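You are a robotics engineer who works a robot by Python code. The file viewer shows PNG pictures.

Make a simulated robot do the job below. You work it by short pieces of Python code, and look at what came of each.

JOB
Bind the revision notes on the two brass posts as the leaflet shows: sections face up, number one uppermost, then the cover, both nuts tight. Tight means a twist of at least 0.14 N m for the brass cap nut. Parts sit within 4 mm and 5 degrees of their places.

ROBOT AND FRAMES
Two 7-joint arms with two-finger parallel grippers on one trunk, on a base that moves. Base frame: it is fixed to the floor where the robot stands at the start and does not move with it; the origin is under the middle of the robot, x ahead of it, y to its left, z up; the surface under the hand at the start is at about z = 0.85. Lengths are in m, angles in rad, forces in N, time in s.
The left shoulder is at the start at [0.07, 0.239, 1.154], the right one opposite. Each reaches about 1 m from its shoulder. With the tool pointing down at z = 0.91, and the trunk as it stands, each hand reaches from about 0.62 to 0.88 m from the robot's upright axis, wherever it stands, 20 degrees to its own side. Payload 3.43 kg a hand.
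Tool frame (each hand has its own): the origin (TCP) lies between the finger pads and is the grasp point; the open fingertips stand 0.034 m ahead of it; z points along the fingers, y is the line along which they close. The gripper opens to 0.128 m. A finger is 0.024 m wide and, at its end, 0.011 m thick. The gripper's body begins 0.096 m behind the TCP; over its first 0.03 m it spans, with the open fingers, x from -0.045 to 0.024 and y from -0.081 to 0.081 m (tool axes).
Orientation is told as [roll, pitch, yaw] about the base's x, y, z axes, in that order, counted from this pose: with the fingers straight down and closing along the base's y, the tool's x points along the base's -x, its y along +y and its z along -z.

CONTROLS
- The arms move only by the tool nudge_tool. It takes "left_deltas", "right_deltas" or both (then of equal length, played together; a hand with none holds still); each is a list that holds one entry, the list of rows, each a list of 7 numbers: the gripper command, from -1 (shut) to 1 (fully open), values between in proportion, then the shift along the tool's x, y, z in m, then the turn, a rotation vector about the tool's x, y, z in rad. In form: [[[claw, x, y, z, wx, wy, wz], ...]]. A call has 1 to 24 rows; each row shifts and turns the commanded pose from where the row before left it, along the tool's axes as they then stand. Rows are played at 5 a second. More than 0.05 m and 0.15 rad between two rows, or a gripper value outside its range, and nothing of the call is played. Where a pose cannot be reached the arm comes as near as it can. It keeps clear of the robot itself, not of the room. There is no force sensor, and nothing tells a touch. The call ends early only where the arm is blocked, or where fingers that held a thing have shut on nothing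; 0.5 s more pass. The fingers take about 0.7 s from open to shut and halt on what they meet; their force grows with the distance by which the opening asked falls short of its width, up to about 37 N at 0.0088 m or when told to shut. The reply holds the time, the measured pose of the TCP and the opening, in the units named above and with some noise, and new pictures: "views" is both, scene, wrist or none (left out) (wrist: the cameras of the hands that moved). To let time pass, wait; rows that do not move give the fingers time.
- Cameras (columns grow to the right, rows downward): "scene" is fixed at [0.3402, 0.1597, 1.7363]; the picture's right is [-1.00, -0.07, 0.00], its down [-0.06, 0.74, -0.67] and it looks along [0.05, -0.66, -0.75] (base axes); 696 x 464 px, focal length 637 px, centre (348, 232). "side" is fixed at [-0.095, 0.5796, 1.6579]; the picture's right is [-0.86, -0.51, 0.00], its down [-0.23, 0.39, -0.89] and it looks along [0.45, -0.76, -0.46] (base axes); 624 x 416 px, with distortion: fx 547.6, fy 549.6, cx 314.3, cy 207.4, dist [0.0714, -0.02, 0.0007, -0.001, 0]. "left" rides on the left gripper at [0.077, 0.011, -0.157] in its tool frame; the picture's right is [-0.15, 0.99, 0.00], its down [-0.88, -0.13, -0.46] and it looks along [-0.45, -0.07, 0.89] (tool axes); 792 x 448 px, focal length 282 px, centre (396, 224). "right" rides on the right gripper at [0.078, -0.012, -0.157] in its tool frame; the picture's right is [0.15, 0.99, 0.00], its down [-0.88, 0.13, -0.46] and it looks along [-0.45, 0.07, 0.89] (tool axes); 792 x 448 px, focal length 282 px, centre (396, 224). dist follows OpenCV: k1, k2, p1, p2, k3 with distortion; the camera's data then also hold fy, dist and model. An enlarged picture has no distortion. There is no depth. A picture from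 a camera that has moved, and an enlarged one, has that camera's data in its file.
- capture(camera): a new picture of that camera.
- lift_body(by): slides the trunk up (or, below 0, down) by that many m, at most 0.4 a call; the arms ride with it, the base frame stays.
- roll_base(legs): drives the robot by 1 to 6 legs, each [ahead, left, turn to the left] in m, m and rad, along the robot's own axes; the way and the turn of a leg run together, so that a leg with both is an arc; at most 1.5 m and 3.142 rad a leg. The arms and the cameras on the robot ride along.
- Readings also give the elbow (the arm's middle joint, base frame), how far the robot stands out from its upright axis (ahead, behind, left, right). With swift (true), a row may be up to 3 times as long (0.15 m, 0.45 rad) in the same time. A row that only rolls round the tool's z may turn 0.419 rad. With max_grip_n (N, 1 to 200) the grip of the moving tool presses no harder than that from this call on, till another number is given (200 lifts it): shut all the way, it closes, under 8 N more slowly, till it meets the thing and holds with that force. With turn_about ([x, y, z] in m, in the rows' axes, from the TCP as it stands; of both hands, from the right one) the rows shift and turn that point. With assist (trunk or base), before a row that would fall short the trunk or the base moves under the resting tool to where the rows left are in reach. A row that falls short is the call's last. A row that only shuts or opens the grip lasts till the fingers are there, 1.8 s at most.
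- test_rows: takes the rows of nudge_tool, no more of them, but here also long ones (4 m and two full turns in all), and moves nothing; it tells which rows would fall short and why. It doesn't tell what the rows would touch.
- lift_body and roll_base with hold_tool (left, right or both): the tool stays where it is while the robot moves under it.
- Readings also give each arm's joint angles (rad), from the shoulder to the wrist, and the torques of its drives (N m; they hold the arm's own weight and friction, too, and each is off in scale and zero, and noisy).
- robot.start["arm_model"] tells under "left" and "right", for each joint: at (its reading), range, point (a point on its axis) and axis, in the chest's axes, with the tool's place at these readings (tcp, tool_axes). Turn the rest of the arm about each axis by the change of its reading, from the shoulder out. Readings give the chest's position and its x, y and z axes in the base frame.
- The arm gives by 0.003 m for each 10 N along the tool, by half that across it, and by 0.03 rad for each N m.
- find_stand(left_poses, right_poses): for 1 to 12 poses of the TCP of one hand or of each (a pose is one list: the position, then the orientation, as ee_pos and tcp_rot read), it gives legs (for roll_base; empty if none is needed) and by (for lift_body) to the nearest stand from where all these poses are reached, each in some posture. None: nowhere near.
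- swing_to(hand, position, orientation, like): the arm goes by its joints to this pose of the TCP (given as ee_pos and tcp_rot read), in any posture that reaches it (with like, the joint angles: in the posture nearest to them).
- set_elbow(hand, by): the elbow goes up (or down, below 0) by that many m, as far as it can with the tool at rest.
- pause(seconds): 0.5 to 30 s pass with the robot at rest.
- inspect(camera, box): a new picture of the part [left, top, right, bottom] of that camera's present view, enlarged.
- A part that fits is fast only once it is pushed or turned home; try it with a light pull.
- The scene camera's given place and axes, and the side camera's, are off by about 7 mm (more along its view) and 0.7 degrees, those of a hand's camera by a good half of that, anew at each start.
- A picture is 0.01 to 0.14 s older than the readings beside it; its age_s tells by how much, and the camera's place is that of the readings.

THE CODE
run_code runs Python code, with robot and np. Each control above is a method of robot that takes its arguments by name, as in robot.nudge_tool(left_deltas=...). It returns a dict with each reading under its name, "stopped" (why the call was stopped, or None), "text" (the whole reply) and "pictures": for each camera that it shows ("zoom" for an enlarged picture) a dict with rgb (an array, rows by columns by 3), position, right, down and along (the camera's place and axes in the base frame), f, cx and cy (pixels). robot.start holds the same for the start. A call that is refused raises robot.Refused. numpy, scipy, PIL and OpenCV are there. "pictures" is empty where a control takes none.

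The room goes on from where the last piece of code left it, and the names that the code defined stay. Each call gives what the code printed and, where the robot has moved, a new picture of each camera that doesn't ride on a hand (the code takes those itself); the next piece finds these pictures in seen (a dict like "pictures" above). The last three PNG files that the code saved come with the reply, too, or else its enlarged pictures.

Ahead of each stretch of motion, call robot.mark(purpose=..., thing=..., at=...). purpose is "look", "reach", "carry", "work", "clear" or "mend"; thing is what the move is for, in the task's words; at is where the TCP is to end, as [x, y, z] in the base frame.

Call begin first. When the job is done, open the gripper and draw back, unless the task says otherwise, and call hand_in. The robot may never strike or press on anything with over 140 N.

Request:
begin()

```text
The code runs in /workdir/runs/start0.
time_s: 0.0
left_ee_pos: [0.5568, -0.1024, 1.1789]
left_tcp_rot: [-0.001, 0.0, 0.002]
left_width: 0.1283
left_joint angles: [1.993, 0.021, -1.452, 1.326, -1.185, 1.782, -1.766]
left_joint torques: [19.26, 4.51, 12.92, -1.86, -0.32, -0.08, -0.44]
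left_elbow: [0.4612, 0.214, 1.3314]
right_ee_pos: [0.3201, -0.4794, 1.1957]
right_tcp_rot: [0.001, 0.002, 0.001]
right_width: 0.1281
right_joint angles: [0.318, 1.892, 0.318, 2.107, -0.944, 1.923, -2.491]
right_joint torques: [4.15, 20.31, 6.92, -2.98, -0.12, -0.15, 0.03]
right_elbow: [0.0542, -0.645, 1.2995]
trunk travel left (down, up): [-0.634, 0.306]
robot x, y, heading: [0.0011, 0.0011, 0.001]
stands out: [0.603, 0.299, 0.3, 0.73]
chest position: [0.0033, -0.0037, 1.1526]
chest axes: [[1.0, 0.0, -0.003], [0.0, 1.0, 0.0023], [0.003, -0.0023, 1.0]]
at 0 s; pictures: scene, side
```

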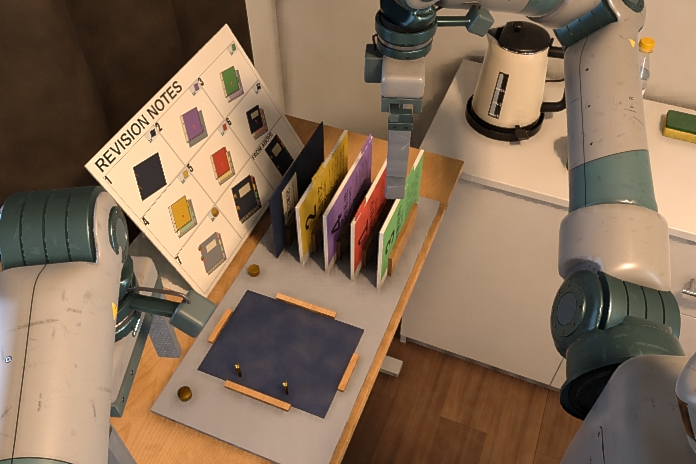

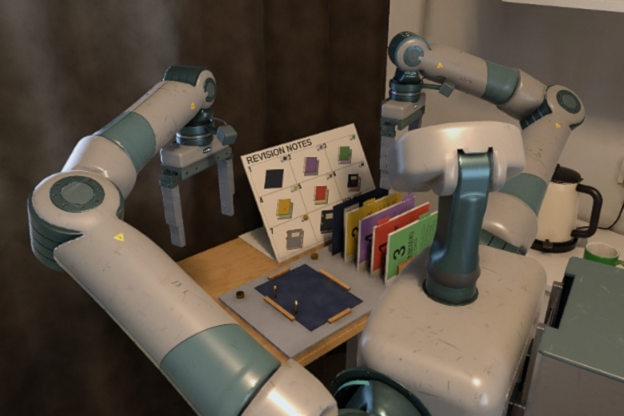

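```python
from PIL import Image
def sv(p,n): Image.fromarray(np.asarray(p['rgb']).astype(np.uint8)).save(n)
def insp(cam,box,n):
    r=robot.inspect(camera=cam,box=box); p=r['pictures']['zoom']; sv(p,n); return p
a=insp('scene',[80,20,320,300],'a.png')
b=insp('scene',[250,110,450,300],'b.png')
c=insp('scene',[150,250,400,450],'c.png')
print(a['rgb'].shape,{k:v for k,v in a.items() if k!='rgb'})
print(robot.start.keys()); print(robot.start['arm_model'])
```

```text
(464, 696, 3) {'position': array([0.3402, 0.1597, 1.7363]), 'right': array([-0.9972, -0.0747,  0.    ]), 'down': array([-0.0557,  0.7445, -0.6652]), 'along': array([ 0.0497, -0.6634, -0.7466]), 'f': 1056.3, 'cx': 576.7, 'cy': 351.3, 'age_s': 0.046}
dict_keys(['stopped', 'text', 'time_s', 'left_ee_pos', 'left_tcp_rot', 'left_width', 'left_joint angles', 'left_joint torques', 'left_elbow', 'right_ee_pos', 'right_tcp_rot', 'right_width', 'right_joint angles', 'right_joint torques', 'right_elbow', 'trunk travel left (down, up)', 'robot x, y, heading', 'stands out', 'chest position', 'chest axes', 'pictures', 'arm_model'])
{'left': {'at': [1.99352, 0.02042, -1.45264, 1.32697, -1.18473, 1.78181, -1.76715], 'range': [[-1.15192, 2.96706], [-0.40143, 2.56563], [-2.56563, 2.56563], [0.03491, 2.51327], [-2.86234, 2.86234], [-2.00713, 2.00713], [-3.00197, 3.00197]], 'point': [[0.0665, 0.1659, 0.0002], [0.0665, 0.242, 0.0], [0.1836, 0.2448, 0.0531], [0.4556, 0.2188, 0.1807], [0.5052, 0.1241, 0.216], [0.5488, -0.0952, 0.265], [0.5491, -0.0954, 0.21]], 'axis': [[0.0, -1.0, 0.0023], [-0.413, 0.0021, 0.9107], [-0.9105, -0.0214, -0.4129], [0.4123, -0.1199, -0.9031], [-0.1905, 0.958, -0.2142], [0.9806, 0.196, 0.0047], [-0.0055, 0.0038, 1.0]], 'slides': [False, False, False, False, False, False, False], 'tcp': [0.5501, -0.0961, 0.029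], 'tool_axes': [[-1.0, -0.001, -0.0055], [-0.001, 1.0, -0.0038], [0.0055, -0.0038, -1.0]]}, 'right': {'at': [0.31782, 1.89141, 0.31835, 2.10591, -0.94352, 1.92283, -2.49146], 'range': [[-1.15192, 2.96706], [-0.40143, 2.56563], [-2.56563, 2.56563], [0.03491, 2.51327], [-2.86234, 2.86234], [-2.00713, 2.00713], [-3.00197, 3.00197]], 'point': [[0.0665, -0.1607, 0.0009], [0.0665, -0.2368, 0.0011], [0.0538, -0.3587, 0.0398], [0.0503, -0.6399, 0.1491], [0.1412, -0.6035, 0.2045], [0.3118, -0.4731, 0.2838], [0.3121, -0.4733, 0.2288]], 'axis': [[0.0, -1.0, 0.0023], [-0.9489, -0.0007, -0.3154], [-0.0994, -0.9484, 0.3012], [-0.5813, 0.301, 0.7559], [0.7453, 0.5697, 0.3464], [-0.6054, 0.7959, -0.0061], [0.005, -0.0039, -1.0]], 'slides': [False, False, False, False, False, False, False], 'tcp': [0.313, -0.474, 0.0478], 'tool_axes': [[-1.0, -0.0001, -0.005], [-0.0001, 1.0, -0.0039], [0.005, -0.0039, -1.0]]}}
at 0 s; pictures: a.png, b.png, c.png
```

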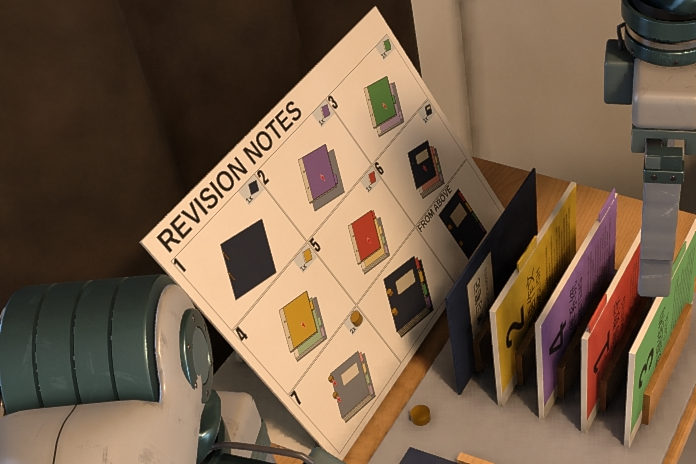

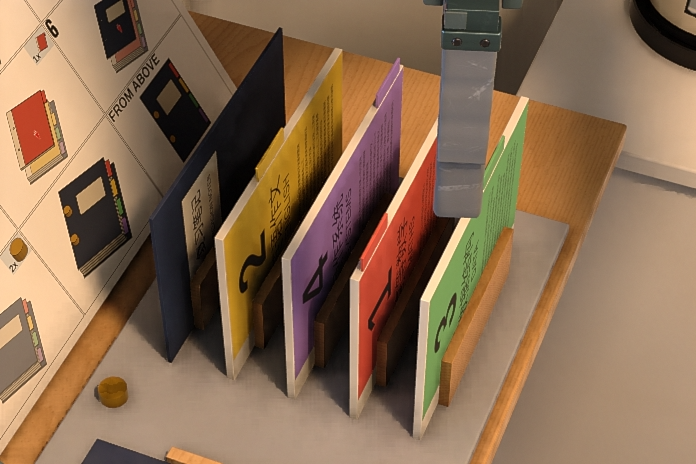

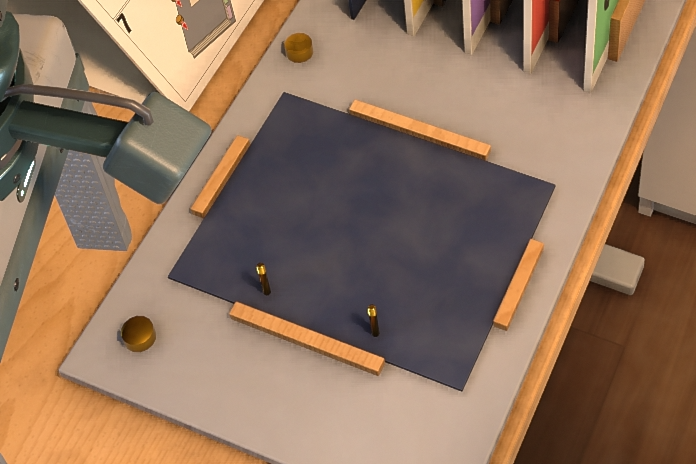

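```python
def cap(cam,n=None):
    r=robot.capture(camera=cam); p=r['pictures'][cam]
    if n: sv(p,n)
    return p
L0=cap('left','a.png'); R0=cap('right','b.png')
c=insp('side',[230,110,450,330],'c.png')
for p in (L0,R0,c): print({k:v for k,v in p.items() if k!='rgb'})
```

```text
{'position': array([ 0.4805, -0.0895,  1.3347]), 'right': array([ 1.458e-01,  9.893e-01, -2.000e-04]), 'down': array([ 0.8805, -0.1296,  0.456 ]), 'along': array([ 0.4511, -0.0666, -0.89  ]), 'f': 281.5, 'cx': 396.0, 'cy': 224.0, 'age_s': 0.018}
{'position': array([ 0.2428, -0.4916,  1.353 ]), 'right': array([-1.457e-01,  9.893e-01,  7.000e-04]), 'down': array([0.8814, 0.1294, 0.4543]), 'along': array([ 0.4494,  0.0669, -0.8908]), 'f': 281.5, 'cx': 396.0, 'cy': 224.0, 'age_s': 0.02}
{'position': array([-0.095 ,  0.5796,  1.6579]), 'right': array([-0.8595, -0.5111,  0.    ]), 'down': array([-0.2339,  0.3934, -0.8891]), 'along': array([ 0.4544, -0.7642, -0.4577]), 'f': 1037.2, 'cx': 263.5, 'cy': 183.4, 'age_s': 0.037}
at 0 s; pictures: a.png, b.png, c.png
```

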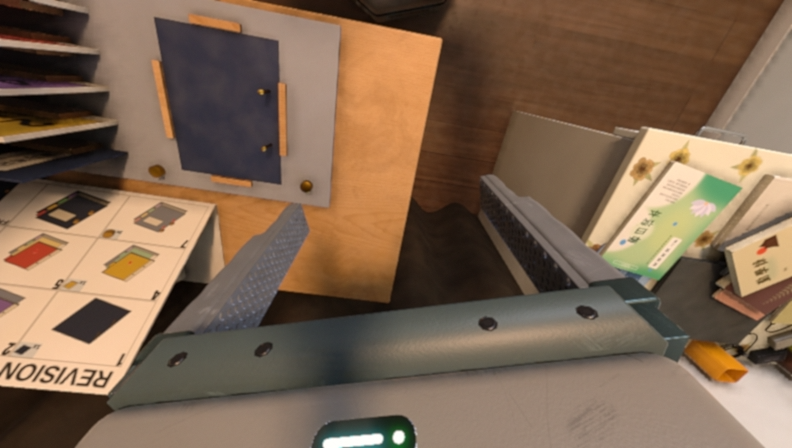

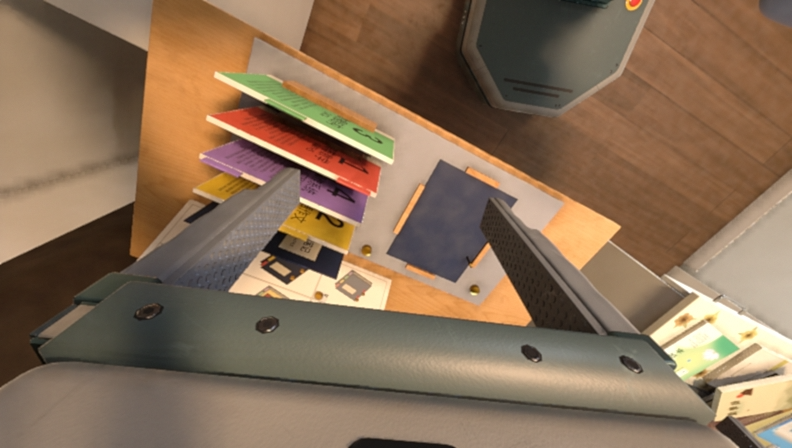

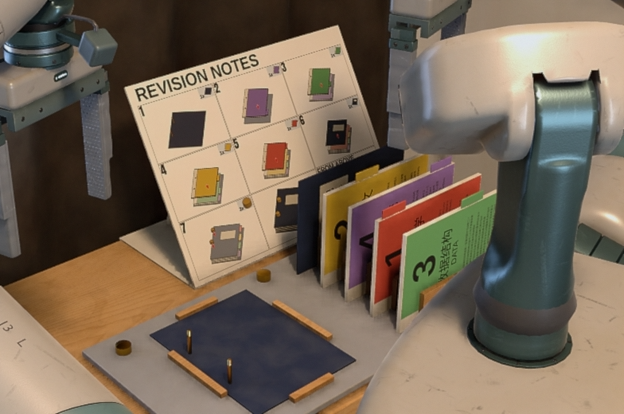

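```python
a=insp('scene',[190,130,300,290],'a.png')
b=insp('scene',[120,90,240,240],'b.png')
c=insp('side',[240,120,370,260],'c.png')
```

```text
at 0 s; pictures: a.png, b.png, c.png
```

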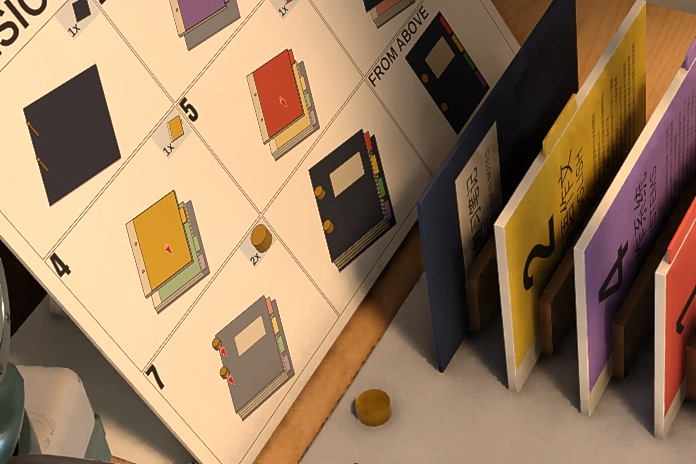

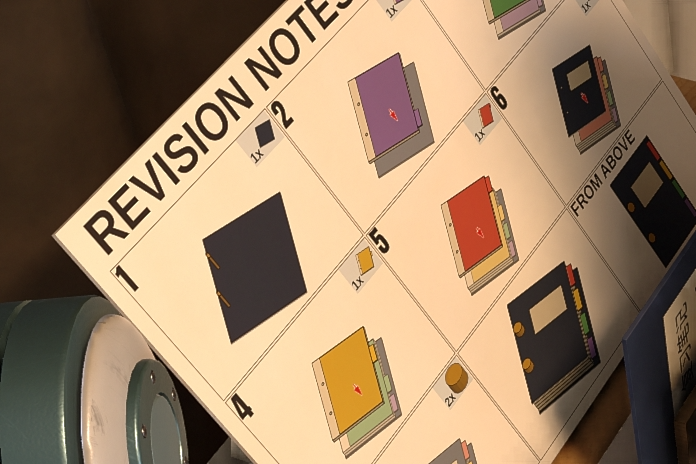

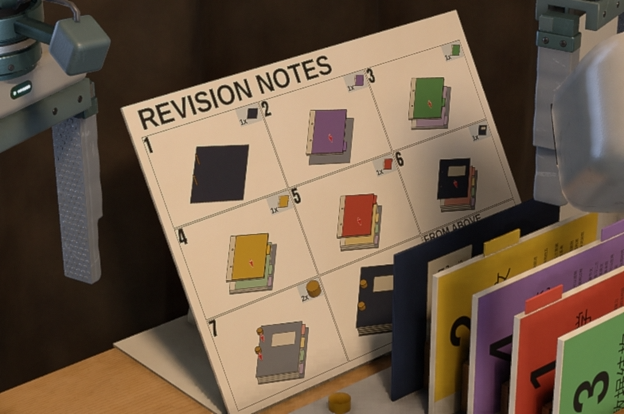

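```python
P={}
P['Lj']=insp('left',[100,0,400,220],'a.png')
P['Rj']=insp('right',[340,140,600,310],'b.png')
P['Dj']=insp('side',[210,235,390,365],'c.png')
```

```text
at 0 s; pictures: a.png, b.png, c.png
```

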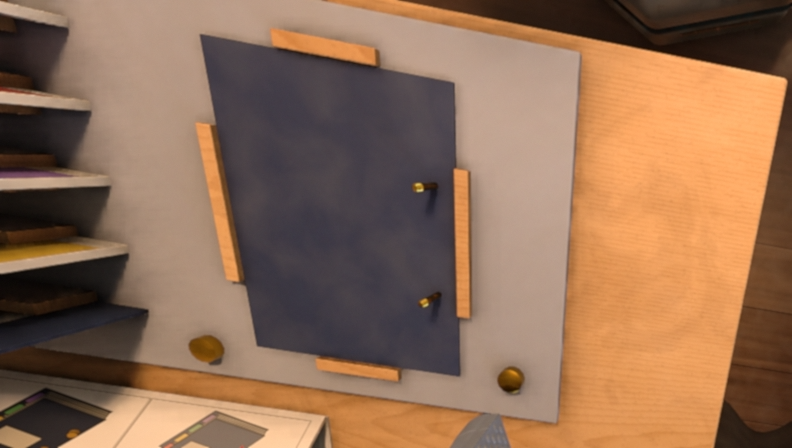

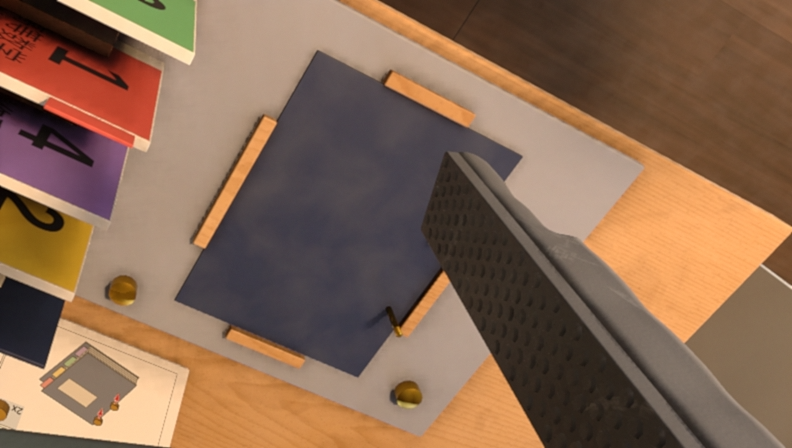

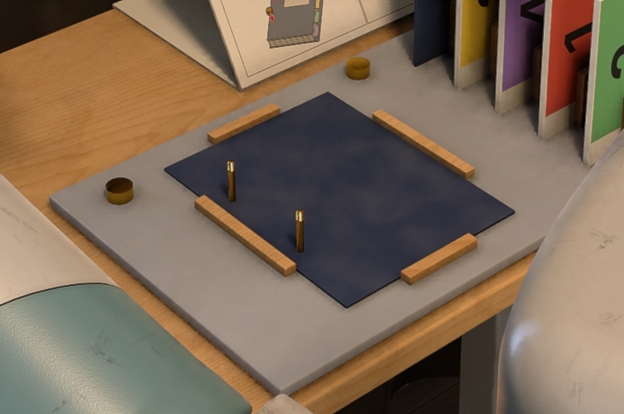

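```python
P['Lr']=insp('left',[0,0,200,200],'a.png')
P['Rr']=insp('right',[170,50,420,290],'b.png')
P['Dr']=insp('side',[320,180,450,295],'c.png')
```

```text
at 0 s; pictures: a.png, b.png, c.png
```

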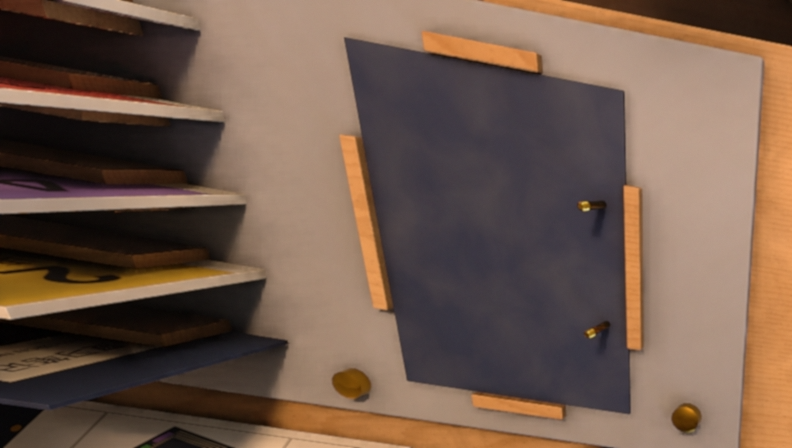

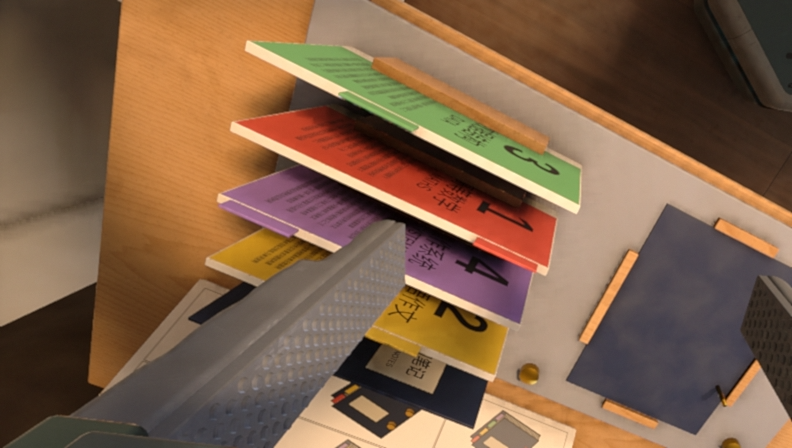

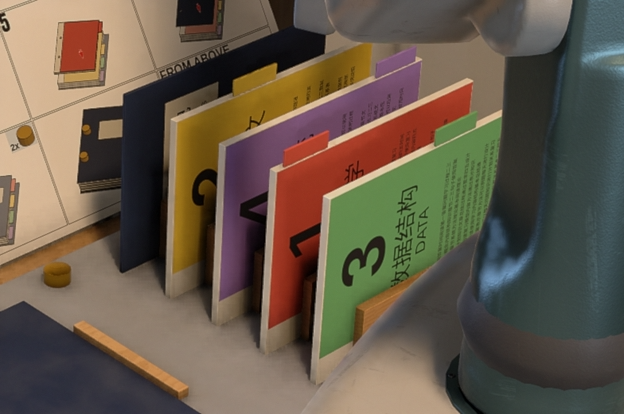

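```python
P['Sj']=insp('scene',[150,250,400,450],'c.png')
P['Sr']=insp('scene',[250,110,450,300],'b.png')
import os
os.remove('b.png'); os.remove('c.png')
from scipy.spatial.transform import Rotation as Rot
from scipy.optimize import least_squares
np.set_printoptions(precision=4,suppress=True,linewidth=150)
def camR(p): return np.array([p['right'],p['down'],p['along']]).T
def ray(p,u,v):
    d=camR(p)@np.array([(u-p['cx'])/p['f'],(v-p['cy'])/p['f'],1]); return np.array(p['position']),d/np.linalg.norm(d)
def proj(p,X):
    q=(np.asarray(X)-p['position'])@camR(p); return np.stack([p['cx']+p['f']*q[...,0]/q[...,2],p['cy']+p['f']*q[...,1]/q[...,2]],-1)
def tri(lst):
    A=np.zeros((3,3));b=np.zeros(3)
    for p,uv in lst:
        o,d=ray(p,*uv);M=np.eye(3)-np.outer(d,d);A+=M;b+=M@o
    return np.linalg.solve(A,b)
obs={
'bc_far_rack':{'Sj':(284,92),'Lj':(257,346),'Rj':(175,299),'Dj':(328,92)},
'bc_near_rack':{'Sj':(555,185),'Lj':(201,35),'Rj':(318,51),'Dj':(515,211)},
'bc_near_post':{'Sj':(463,389),'Lj':(455,83),'Rj':(522,157),'Dj':(347,305)},
'bc_far_post':{'Sj':(168,276),'Lj':(460,376),'Rj':(358,376),'Dj':(164,168)},
'postF_top':{'Sj':(261,265),'Lj':(423,303),'Rj':(398,334),'Dj':(230.5,162)},
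'postN_top':{'Sj':(372,306),'Lj':(416,187),'Dj':(299,211)},
'postF_bot':{'Sj':(267,292),'Lj':(437,296),'Rj':(389,310),'Dj':(232,199)},
'postN_bot':{'Sj':(375.5,333),'Lj':(434,186),'Dj':(300,249)},
'mat_far':{'Sj':(58,371),'Lj':(557,422),'Rj':(421,436),'Dj':(49,197)},
'mat_near':{'Lj':(580,53),'Rj':(643,166),'Dj':(279,392)},
'nutA':{'Sj':(137,329),'Lj':(511,379),'Rj':(408,395),'Dj':(119,185)},
'nutB':{'Sj':(298,42),'Lj':(203,349),'Rj':(122,293),'Dj':(357.5,63)},
'g_top':{'Sr':(425,297),'Rr':(579,208),'Dr':(326,196)},
'r_top':{'Sr':(355,277),'Rr':(548,271),'Dr':(273,168)},
'p_top':{'Sr':(287,257),'Rr':(520,326),'Dr':(221,143)},
'y_top':{'Sr':(220,238),'Rr':(495,378),'Dr':(173,119)},
'c_top':{'Sr':(151,220),'Rr':(473,427),'Dr':(123,94)},
'g_top2':{'Sr':(525,98),'Rr':(247,45)},
'r_top2':{'Rr':(232,126),'Dr':(470,80)},
'p_top2':{'Sr':(400,65),'Rr':(219,198),'Dr':(419,58)},
'y_top2':{'Sr':(339,49),'Rr':(207,261)},
'g_bot':{'Sr':(418,438),'Dr':(314,383),'Lr':(199,24)},
'r_bot':{'Sr':(354,417),'Dr':(264,352),'Lr':(224,116)},
'p_bot':{'Sr':(292,398),'Dr':(215,324),'Lr':(245,200)},
'y_bot':{'Sr':(231,378),'Dr':(168,296),'Lr':(265,274)},
'c_bot':{'Sr':(169,361),'Dr':(121,272),'Lr':(287,343)},
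}
for k,o in obs.items():
    X=tri([(P[c],uv) for c,uv in o.items()]); print(k,X,[np.round(proj(P[c],X)-uv,1).tolist() for c,uv in o.items()])
cams=['S','D','L','R']; keys=list(obs)
def adj(p,d):
    q=dict(p); Rm=Rot.from_rotvec(d[3:]).as_matrix()
    q['position']=np.array(p['position'])+d[:3]
    for a in ('right','down','along'): q[a]=Rm@np.array(p[a])
    return q
sig={'S':(.007,.012),'D':(.007,.012),'L':(.004,.007),'R':(.004,.007)}
def res(x):
    r=[]
    D={c:x[6*i:6*i+6] for i,c in enumerate(cams)}
    for c in cams: r+=list(D[c][:3]/sig[c][0])+list(D[c][3:]/sig[c][1])
    Q={n:adj(p,D[n[0]]) for n,p in P.items()}
    for j,k in enumerate(keys):
        X=x[24+3*j:27+3*j]
        for c,uv in obs[k].items(): r+=list((proj(Q[c],X)-uv)/1.0)
    return np.array(r)
x0=np.concatenate([np.zeros(24)]+[tri([(P[c],uv) for c,uv in obs[k].items()]) for k in keys])
s=least_squares(res,x0,loss='soft_l1')
DC={c:s.x[6*i:6*i+6] for i,c in enumerate(cams)}; print(DC)
W={k:s.x[24+3*j:27+3*j] for j,k in enumerate(keys)}
for k in keys: print(k,W[k],[np.round(proj(adj(P[c],DC[c[0]]),W[k])-uv,1).tolist() for c,uv in obs[k].items()])
```

```text
bc_far_rack [ 0.5594 -0.4688  0.8616] [[-1.5, 5.3], [3.7, -5.3], [-4.6, -2.6], [-2.5, -8.8]]
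bc_near_rack [ 0.3542 -0.4018  0.8616] [[2.8, 8.1], [4.8, -5.6], [-8.5, -0.0], [-3.0, -9.6]]
bc_near_post [ 0.4047 -0.2437  0.8645] [[-0.5, 12.0], [0.8, -6.3], [-8.0, -2.2], [-2.0, -10.9]]
bc_far_post [ 0.6091 -0.3098  0.8647] [[-3.9, 8.5], [0.8, -4.6], [-4.0, -3.6], [-1.2, -9.8]]
postF_top [ 0.5408 -0.3029  0.8989] [[-3.3, 9.5], [0.3, -4.5], [-4.5, -3.9], [-1.2, -9.8]]
postN_top [ 0.4679 -0.2894  0.8837] [[-2.1, 6.9], [-2.3, 1.7], [3.7, -2.2]]
postF_bot [ 0.5411 -0.303   0.8662] [[-3.2, 7.5], [3.4, -5.7], [-5.5, -4.0], [-1.5, -11.1]]
postN_bot [ 0.4682 -0.29    0.8486] [[-1.9, 5.2], [-1.0, 1.3], [3.5, -1.9]]
mat_far [ 0.6644 -0.2393  0.8623] [[-5.6, 9.1], [0.9, -3.9], [-3.4, -5.5], [-0.5, -11.4]]
mat_near [ 0.4006 -0.1509  0.8572] [[7.9, -5.5], [-7.3, -2.9], [-2.0, -7.3]]
nutA [ 0.6174 -0.2662  0.8717] [[-3.6, 10.1], [-0.4, -2.8], [-3.3, -3.1], [0.1, -8.9]]
nutB [ 0.5551 -0.5098  0.8687] [[-1.0, 5.6], [3.2, -4.0], [-4.1, -2.8], [-2.2, -8.2]]
g_top [ 0.3335 -0.4851  1.0067] [[5.9, 10.0], [-5.1, 1.8], [-2.3, -6.6]]
r_top [ 0.3794 -0.4999  1.007 ] [[4.2, 8.0], [-3.9, -0.1], [-2.9, -5.7]]
p_top [ 0.4253 -0.515   1.0063] [[2.3, 7.3], [-3.0, -0.8], [-1.8, -5.5]]
y_top [ 0.4712 -0.5296  1.0066] [[1.0, 5.8], [-1.9, -3.0], [-2.7, -6.0]]
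c_top [ 0.5191 -0.5431  1.0078] [[-0.2, 3.7], [-0.6, -4.0], [-2.5, -5.6]]
g_top2 [ 0.2698 -0.6905  1.0023] [[5.8, 2.2], [-1.7, 7.6]]
r_top2 [ 0.3142 -0.7088  0.9957] [[-0.3, -0.7], [-0.6, -0.0]]
p_top2 [ 0.3634 -0.7273  0.995 ] [[1.9, 3.3], [-3.7, -0.9], [-2.6, -1.5]]
y_top2 [ 0.4099 -0.7378  1.0009] [[0.7, 0.9], [-0.9, 1.0]]
g_bot [ 0.335  -0.5017  0.845 ] [[2.1, 2.0], [3.2, -4.8], [8.0, 5.3]]
r_bot [ 0.3819 -0.518   0.8442] [[1.7, 1.4], [2.6, -3.6], [6.1, 3.6]]
p_bot [ 0.4293 -0.5348  0.8424] [[0.2, -0.2], [3.0, -3.4], [7.1, 1.5]]
y_bot [ 0.4764 -0.5498  0.8426] [[-0.5, -0.4], [3.0, -3.0], [6.2, 0.4]]
c_bot [ 0.5254 -0.5652  0.8398] [[-1.2, -0.9], [3.1, -2.8], [6.0, -0.6]]
{'S': array([-0.0004,  0.0184,  0.0086, -0.0052, -0.0008, -0.0075]), 'D': array([-0.    , -0.0028, -0.0025, -0.0053, -0.0037,  0.0013]), 'L': array([-0.0034, -0.0009,  0.0019,  0.008 , -0.0003, -0.0059]), 'R': array([ 0.0037, -0.0004, -0.0036, -0.0038,  0.0054,  0.002 ])}
bc_far_rack [ 0.5567 -0.4674  0.8654] [[0.3, 0.1], [0.4, -0.4], [-0.4, 0.3], [-0.1, -0.4]]
bc_near_rack [ 0.3524 -0.4     0.8649] [[0.4, -0.2], [0.5, -0.3], [-0.3, -0.1], [-0.7, -0.4]]
bc_near_post [ 0.4036 -0.2428  0.8655] [[-0.7, -0.0], [-1.3, -0.5], [0.1, -0.4], [-1.2, 0.4]]
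bc_far_post [ 0.6079 -0.3098  0.8656] [[-0.0, 0.2], [-0.5, -0.3], [-0.1, 0.5], [-0.1, 0.2]]
postF_top [ 0.5395 -0.3028  0.8999] [[-0.5, 0.2], [-1.3, 0.5], [0.6, -0.5], [0.1, 0.3]]
postN_top [ 0.4633 -0.2778  0.9005] [[0.0, 0.5], [-0.3, 0.2], [0.2, -0.2]]
postF_bot [ 0.5396 -0.3025  0.8672] [[-0.5, -1.1], [2.0, -1.2], [-0.1, -0.9], [-0.4, -0.5]]
postN_bot [ 0.4635 -0.2781  0.8664] [[0.1, -1.1], [0.9, -0.1], [-0.1, 0.2]]
mat_far [ 0.6641 -0.2396  0.8619] [[-0.0, -0.2], [0.0, -0.2], [0.0, -0.8], [-0.6, -0.4]]
mat_near [ 0.3996 -0.1528  0.86  ] [[0.9, 0.1], [-0.2, 0.0], [0.5, -0.3]]
nutA [ 0.617  -0.2666  0.8719] [[0.4, 0.5], [-1.6, 1.8], [0.3, 1.5], [0.4, 1.4]]
nutB [ 0.5521 -0.5078  0.8729] [[0.3, 1.4], [-0.6, 1.3], [0.0, -0.0], [0.2, -0.0]]
g_top [ 0.3323 -0.4839  1.0114] [[0.8, 1.3], [-0.5, 1.4], [0.3, -0.4]]
r_top [ 0.3777 -0.4985  1.0122] [[0.6, 0.1], [-0.2, 0.7], [-0.0, 0.2]]
p_top [ 0.4233 -0.5134  1.0119] [[-0.0, 0.2], [-0.0, 1.4], [1.0, 0.3]]
y_top [ 0.4689 -0.5279  1.0119] [[-0.2, -0.3], [0.2, -0.1], [0.2, 0.2]]
c_top [ 0.5166 -0.5415  1.013 ] [[-0.4, -1.5], [0.6, -0.1], [0.3, 0.8]]
g_top2 [ 0.2672 -0.6855  1.0084] [[-0.0, -0.0], [0.0, -0.0]]
r_top2 [ 0.3134 -0.7003  1.0087] [[-0.0, -0.2], [-0.3, -0.0]]
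p_top2 [ 0.3589 -0.7142  1.0101] [[-0.6, 0.0], [0.1, -1.2], [-0.3, -0.4]]
y_top2 [ 0.4045 -0.7283  1.0115] [[-0.2, -0.3], [0.2, -0.3]]
g_bot [ 0.332  -0.4851  0.8626] [[0.0, 0.2], [0.3, -0.4], [0.2, 0.1]]
r_bot [ 0.3779 -0.5004  0.8627] [[0.3, 0.4], [-0.5, 0.4], [-0.7, 0.4]]
p_bot [ 0.4241 -0.516   0.8622] [[-0.1, -0.7], [-0.0, -0.0], [0.4, -0.4]]
y_bot [ 0.4698 -0.5298  0.8637] [[-0.1, -0.1], [0.1, -0.0], [0.1, -0.1]]
c_bot [ 0.5172 -0.5439  0.8621] [[0.2, 0.0], [0.3, -0.3], [0.3, 0.2]]
at 0 s; pictures: 017_zoom.png, 018_zoom.png
```

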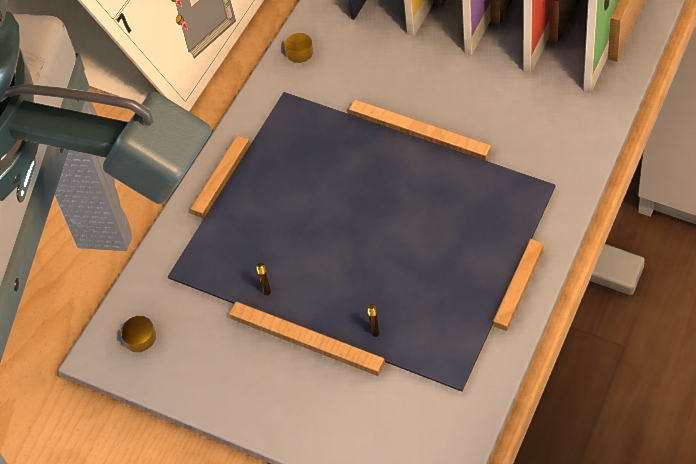

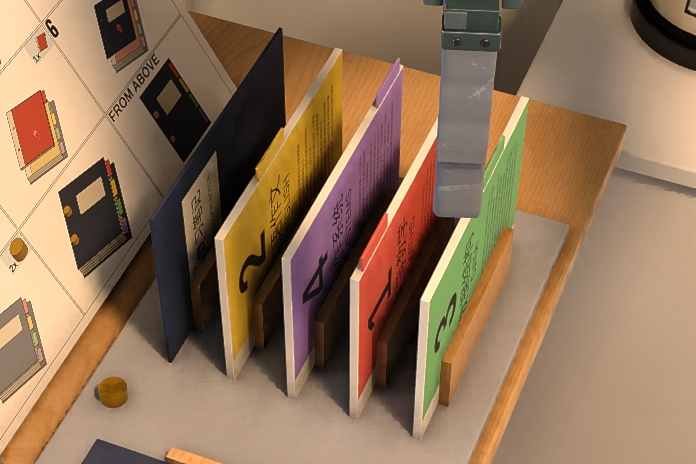

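```python
ang=np.arctan2(*(W['bc_far_post']-W['bc_near_post']+W['bc_far_rack']-W['bc_near_rack'])[[1,0]]); print(ang,np.degrees(ang))
U=np.array([np.cos(ang),np.sin(ang),0]);V=np.array([-np.sin(ang),np.cos(ang),0]);Z=np.array([0,0,1.])
O=(W['postF_top']+W['postN_top'])/2;O[2]=0
JR=np.array([U,V,Z]).T
toJ=lambda X:(np.asarray(X)-O)@JR
frJ=lambda x:O+np.asarray(x)@JR.T
for k in keys: print(k,toJ(W[k]))
P['Sp']=insp('scene',[170,345,300,420],'a.png')
P['Dp']=insp('side',[225,270,325,335],'b.png')
P['Sr2']=insp('scene',[330,205,440,295],'c.png')
```

```text
-0.31765680671231417 -18.20039435821856
bc_far_rack [ 0.1078 -0.151   0.8654]
bc_near_rack [-0.1073 -0.1508  0.8649]
bc_near_post [-0.1077  0.0145  0.8655]
bc_far_post [0.1073 0.0147 0.8656]
postF_top [0.0401 0.     0.8999]
postN_top [-0.0401 -0.      0.9005]
postF_bot [0.0402 0.0003 0.8672]
postN_bot [-0.0398 -0.0003  0.8664]
mat_far [0.1387 0.099  0.8619]
mat_near [-0.1397  0.0988  0.86  ]
nutA [0.1024 0.0586 0.8719]
nutB [ 0.1161 -0.1908  0.8729]
g_top [-0.1002 -0.2367  1.0114]
r_top [-0.0524 -0.2365  1.0122]
p_top [-0.0045 -0.2364  1.0119]
y_top [ 0.0434 -0.2359  1.0119]
c_top [ 0.093  -0.2339  1.013 ]
g_top2 [-0.0991 -0.4486  1.0084]
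r_top2 [-0.0505 -0.4482  1.0087]
p_top2 [-0.003  -0.4472  1.0101]
y_top2 [ 0.0448 -0.4464  1.0115]
g_bot [-0.1001 -0.238   0.8626]
r_bot [-0.0516 -0.2382  0.8627]
p_bot [-0.0029 -0.2386  0.8622]
y_bot [ 0.0448 -0.2374  0.8637]
c_bot [ 0.0942 -0.236   0.8621]
at 0 s; pictures: a.png, b.png, c.png
```

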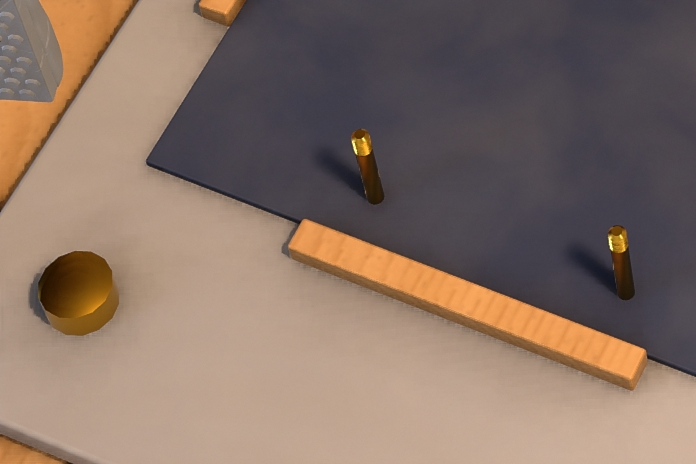

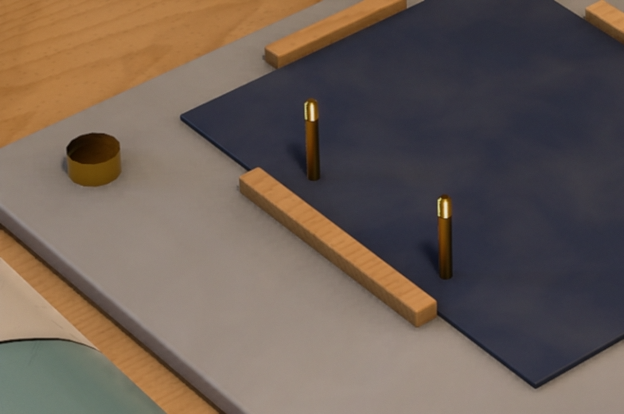

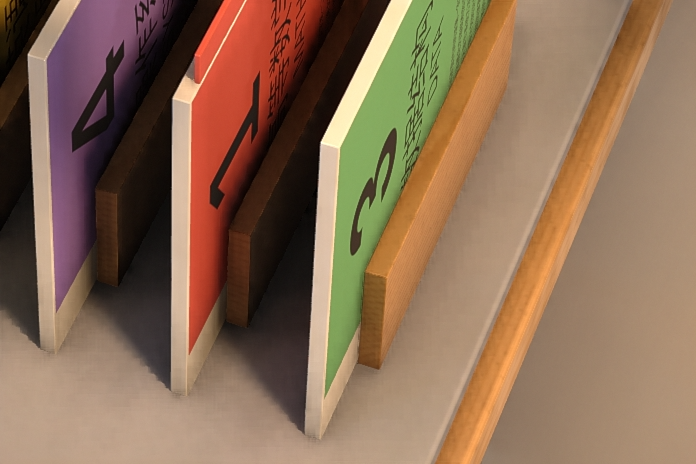

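```python
Q=lambda n:adj(P[n],DC[n[0]])
def onz(p,uv,z):
    o,d=ray(p,*uv); return o+d*(z-o[2])/d[2]
def T(*a): 
    X=tri([(Q(n),uv) for n,uv in a]); return toJ(X),[np.round(proj(Q(n),X)-uv,1).tolist() for n,uv in a]
P['S0']=robot.start['pictures']['scene'];P['L0']=L0;P['R0']=R0
P['Sl']=insp('scene',[80,20,320,300],'a.png');P['Dl']=insp('side',[230,110,450,330],'b.png')
print('postF',T(('Sp',(360.5,133)),('Dp',(311.5,100.5))))
print('postN',T(('Sp',(617,230)),('Dp',(444,197))))
print('postF bot',T(('Sp',(375,197)),('Dp',(313.5,177))))
print('stop top',T(('Sp',(303,219)),('Dp',(259,168))),T(('Sp',(288,248)),('Dp',(239,179))),T(('Sp',(647,350)),('Dp',(437,301))),T(('Sp',(637,379)),('Dp',(418,314))))
print('stop bot',T(('Sp',(633,391)),('Dp',(418,327))))
print('nutA top',T(('Sp',(76,284)),('Dp',(93,148.5))))
print('bc corner',T(('Sp',(146,160)),('Dp',(180,115))))
sc=np.dot(W['nutA']-Q('Sp')['position'],Q('Sp')['along'])/P['Sp']['f'];print('nut dia',77*sc,'post dia',19*sc*0.97)
print('leaflet TL',T(('Sl',(139,243)),('Dl',(123,89))),'TR',T(('Sl',(375,6)),('Dl',(338,25))),'BL',T(('Sl',(341,459)),('Dl',(193,287))))
for uv in [(364,272),(384,277)]:
    for z in (0.90,0.91,0.92): print(uv,toJ(onz(Q('Sr2'),uv,z)))
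for uv in [(359,363),(379,369),(305,434),(320,438),(171,391),(186,395)]: print(uv,toJ(onz(Q('Sr2'),uv,0.8625)))
for uv in [(320,144),(339,149),(172,97),(191,102),(28,53),(46,58)]: print(uv,toJ(onz(Q('Sr2'),uv,1.011)))
print('table',[toJ(onz(Q('L0'),uv,0.85)) for uv in [(442,38),(390,302)]],[toJ(onz(Q('R0'),uv,0.85)) for uv in [(620,227),(131,255)]],toJ(onz(Q('S0'),(463,160),0.85)))
print('robot',toJ([0,0,0]),'Rsh',toJ([0.07,-0.239,1.154]),'Lsh',toJ([0.07,0.239,1.154]))
print('R tcp',toJ(robot.start['right_ee_pos']),'L tcp',toJ(robot.start['left_ee_pos']))
P['Lp']=insp('left',[215,75,347,200],'c.png')
```

```text
postF (array([ 0.0396, -0.0002,  0.9013]), [[0.7, -0.8], [-0.6, 0.3]])
postN (array([-0.0401, -0.0001,  0.9008]), [[0.5, -0.7], [-0.5, 0.3]])
postF bot (array([0.04  , 0.0001, 0.8656]), [[0.7, -0.8], [-0.6, 0.3]])
stop top (array([0.0542, 0.0156, 0.8694]), [[1.0, -1.1], [-0.9, 0.4]]) (array([0.0537, 0.0253, 0.8692]), [[0.7, -0.8], [-0.6, 0.3]]) (array([-0.0545,  0.0157,  0.8701]), [[0.7, -1.0], [-0.7, 0.4]]) (array([-0.0554,  0.0248,  0.8697]), [[-0.4, 0.1], [0.4, -0.0]])
stop bot (array([-0.0543,  0.0249,  0.8628]), [[1.5, -1.6], [-1.4, 0.6]])
nutA top (array([0.1015, 0.0594, 0.8737]), [[0.2, -0.3], [-0.1, 0.1]])
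bc corner (array([0.1076, 0.0145, 0.8653]), [[0.1, -0.2], [-0.0, 0.1]])
nut dia 0.02161988795124504 post dia 0.0051747342200187795
leaflet TL (array([ 0.322 , -0.1069,  1.1136]), [[0.4, -0.3], [-0.3, 0.1]]) TR (array([ 0.3253, -0.5358,  1.1142]), [[-0.0, 0.1], [0.1, -0.0]]) BL (array([ 0.1723, -0.1115,  0.8564]), [[-3.1, 2.8], [2.8, -1.1]])
(364, 272) [-0.1001 -0.281   0.9   ]
(364, 272) [-0.1025 -0.273   0.91  ]
(364, 272) [-0.1048 -0.265   0.92  ]
(384, 277) [-0.107  -0.2815  0.9   ]
(384, 277) [-0.1093 -0.2735  0.91  ]
(384, 277) [-0.1116 -0.2655  0.92  ]
(359, 363) [-0.1032 -0.2725  0.8625]
(379, 369) [-0.1104 -0.2726  0.8625]
(305, 434) [-0.0966 -0.2373  0.8625]
(320, 438) [-0.1018 -0.2377  0.8625]
(171, 391) [-0.0484 -0.2373  0.8625]
(186, 395) [-0.0537 -0.2376  0.8625]
(320, 144) [-0.0973 -0.2343  1.011 ]
(339, 149) [-0.1033 -0.2346  1.011 ]
(172, 97) [-0.049  -0.2355  1.011 ]
(191, 102) [-0.0551 -0.2357  1.011 ]
(28, 53) [-0.001 -0.236  1.011]
(46, 58) [-0.007  -0.2361  1.011 ]
table [array([-0.1508,  0.2429,  0.85  ]), array([0.3568, 0.2462, 0.85  ])] [array([-0.1494,  0.2419,  0.85  ]), array([ 0.3623, -0.6252,  0.85  ])] [-0.1445 -0.6317  0.85  ]
robot [-0.567   0.1191  0.    ] Rsh [-0.4258 -0.086   1.154 ] Lsh [-0.5751  0.3681  1.154 ]
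R tcp [-0.1131 -0.2363  1.1957] L tcp [-0.006   0.1958  1.1789]
at 0 s; pictures: a.png, b.png, c.png
```

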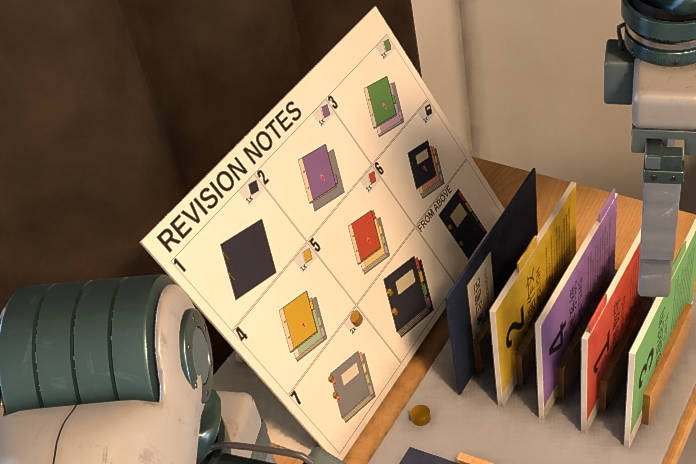

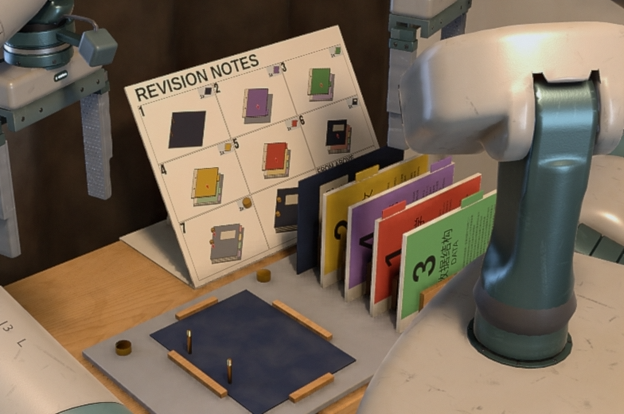

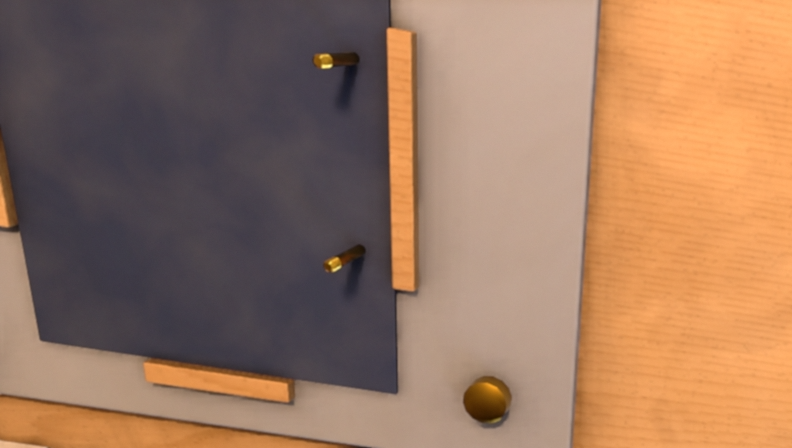

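```python
P['Dk']=insp('side',[440,130,624,300],'a.png')
P['Df']=insp('side',[130,110,270,260],'b.png')
P['Sf']=insp('scene',[330,0,520,210],'c.png')
AM=robot.start['arm_model']
def fk(hand,q,chest=None,all=False):
    m=AM[hand]; Rm=np.eye(3); t=np.zeros(3); pts=[];axs=[]
    for i in range(7):
        a=np.array(m['axis'][i]);a=a/np.linalg.norm(a);p=np.array(m['point'][i])
        pts.append(Rm@p+t);axs.append(Rm@a)
        Ri=Rot.from_rotvec(a*(q[i]-m['at'][i])).as_matrix()
        t=Rm@(p-Ri@p)+t; Rm=Rm@Ri
    pos=Rm@np.array(m['tcp'])+t; Rt=Rm@np.array(m['tool_axes']).T
    cp=np.array(robot.start['chest position']) if chest is None else np.array(chest); cR=np.array(robot.start['chest axes']).T
    if all: return cp+cR@pos,cR@Rt,[cp+cR@p for p in pts],[cR@a for a in axs]
    return cp+cR@pos,cR@Rt
R0t=np.diag([-1.,1,-1])
def rpy2R(r): return Rot.from_euler('xyz',r).as_matrix()@R0t
def R2rpy(Rm): return Rot.from_matrix(Rm@R0t.T).as_euler('xyz')
for h in ('left','right'):
    p,Rm,pts,axs=fk(h,robot.start[h+'_joint angles'],all=True); print(p,R2rpy(Rm),robot.start[h+'_ee_pos'],np.array(pts))
print(fk('right',np.zeros(7),all=True))
```

```text
[ 0.5539 -0.0996  1.1799] [-0.0025 -0.0021  0.0034] [0.5568, -0.1024, 1.1789] [[ 0.0698  0.1622  1.153 ]
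 [ 0.0698  0.2383  1.153 ]
 [ 0.1871  0.2411  1.2057]
 [ 0.4595  0.2149  1.3323]
 [ 0.5094  0.1203  1.3673]
 [ 0.5534 -0.099   1.4159]
 [ 0.5535 -0.0992  1.3609]]
[ 0.3162 -0.4778  1.1983] [-0.0032 -0.0017  0.    ] [0.3201, -0.4794, 1.1957] [[ 0.0698 -0.1644  1.1529]
 [ 0.0698 -0.2405  1.153 ]
 [ 0.0572 -0.3625  1.1915]
 [ 0.054  -0.6439  1.3003]
 [ 0.145  -0.6075  1.3554]
 [ 0.3158 -0.4771  1.4343]
 [ 0.3159 -0.4772  1.3793]]
(array([ 0.07  , -0.2404,  0.1519]), array([[-1.    ,  0.    ,  0.0003],
       [ 0.    ,  1.    ,  0.0001],
       [-0.0003,  0.0001, -1.    ]]), [array([ 0.0698, -0.1644,  1.1529]), array([ 0.0698, -0.2405,  1.153 ]), array([ 0.0699, -0.2405,  1.0244]), array([ 0.1025, -0.2405,  0.7245]), array([ 0.0699, -0.2404,  0.6168]), array([ 0.07  , -0.2405,  0.3879]), array([ 0.07  , -0.2404,  0.3329])], [array([ 0., -1.,  0.]), array([-1.    ,  0.    , -0.0001]), array([ 0.0001,  0.0001, -1.    ]), array([-0., -1., -0.]), array([ 0.0002, -0.    , -1.    ]), array([ 0.    , -1.    , -0.0001]), array([ 0.0003,  0.0001, -1.    ])])
at 0 s; pictures: a.png, b.png, c.png
```

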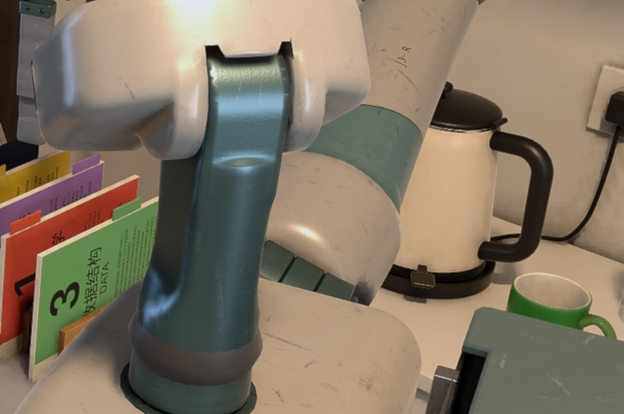

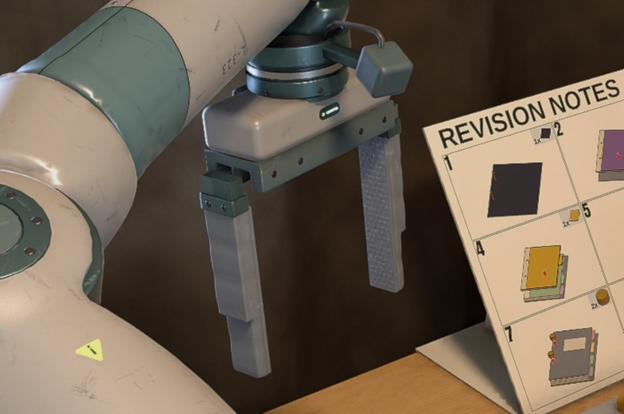

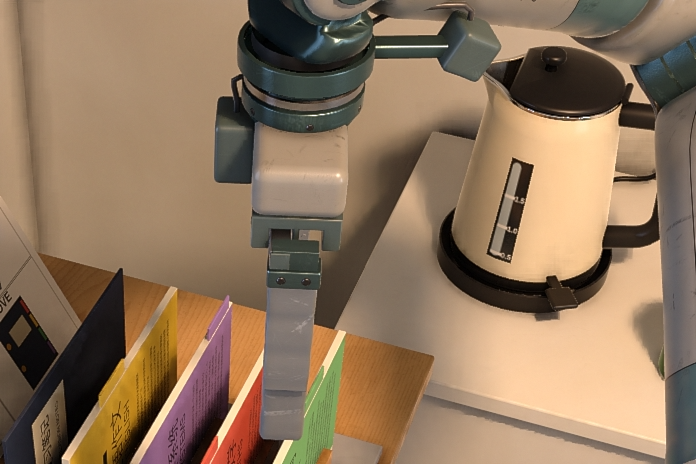

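```python
X=T(('Sf',(562,297)),('Dk',(422,277)));print('kettle switch',X,frJ(X[0]))
zc=X[0][2]-0.03
for uv in [(432,131),(335,325),(430,382),(520,255)]: 
    x=onz(Q('Sf'),uv,zc);print(uv,x,toJ(x))
for z in (1.0,1.05,1.1): x=onz(Q('Sf'),(553,55),z);print('knob',x,toJ(x))
import cv2
def pose(r,h): return np.array(r[h+'_ee_pos']),rpy2R(r[h+'_tcp_rot'])
def boxl(lo,hi):
    c=np.array([[x,y,z] for x in (lo[0],hi[0]) for y in (lo[1],hi[1]) for z in (lo[2],hi[2])])
    return [(c[i],c[j]) for i in range(8) for j in range(i+1,8) if bin(i^j).count('1')==1]
def draw(p,segs,name,col=(0,255,0),sc=1,pts=[]):
    im=np.ascontiguousarray(np.asarray(p['rgb']).astype(np.uint8))
    if sc!=1: im=cv2.resize(im,None,fx=sc,fy=sc,interpolation=cv2.INTER_CUBIC)
    f=lambda X:tuple(int(v) for v in np.round((proj(p,X)*sc-0.5)*16))
    im=im.copy()
    for a,b in segs: cv2.line(im,f(a),f(b),col,1,cv2.LINE_AA,4)
    for a in pts: cv2.circle(im,f(a),24,(255,0,0),-1,cv2.LINE_AA,4)
    Image.fromarray(im).save(name)
def fingers(r,h):
    p,Rm=pose(r,h);w=r[h+'_width']/2;S=[]
    for s in (1,-1): S+=[(p+Rm@a,p+Rm@b) for a,b in boxl((-.012,s*w,0),(.012,s*(w+.011),.034))]
    return S
draw(Q('Df'),fingers(robot.start,'left'),'a.png',sc=2)
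draw(Q('Sf'),fingers(robot.start,'right'),'b.png',sc=2)
draw(Q('R0'),fingers(robot.start,'right'),'c.png',sc=2)
```

```text
kettle switch (array([-0.241 , -0.7679,  0.8436]), [[-0.8, 1.0], [0.9, -0.7]]) [ 0.0326 -0.9445  0.8436]
(432, 131) [ 0.1389 -1.2814  0.8136] [-0.0348 -1.0547  0.8136]
(335, 325) [ 0.2553 -0.9238  0.8136] [-0.0359 -0.6787  0.8136]
(430, 382) [ 0.1639 -0.8451  0.8136] [-0.1473 -0.6325  0.8136]
(520, 255) [ 0.0579 -1.0512  0.8136] [-0.1836 -0.8614  0.8136]
knob [ 0.0505 -1.1341  1.    ] [-0.1648 -0.9424  1.    ]
knob [ 0.0699 -1.046   1.05  ] [-0.1738 -0.8527  1.05  ]
knob [ 0.0893 -0.9579  1.1   ] [-0.1829 -0.7629  1.1   ]
at 0 s; pictures: a.png, b.png, c.png
```

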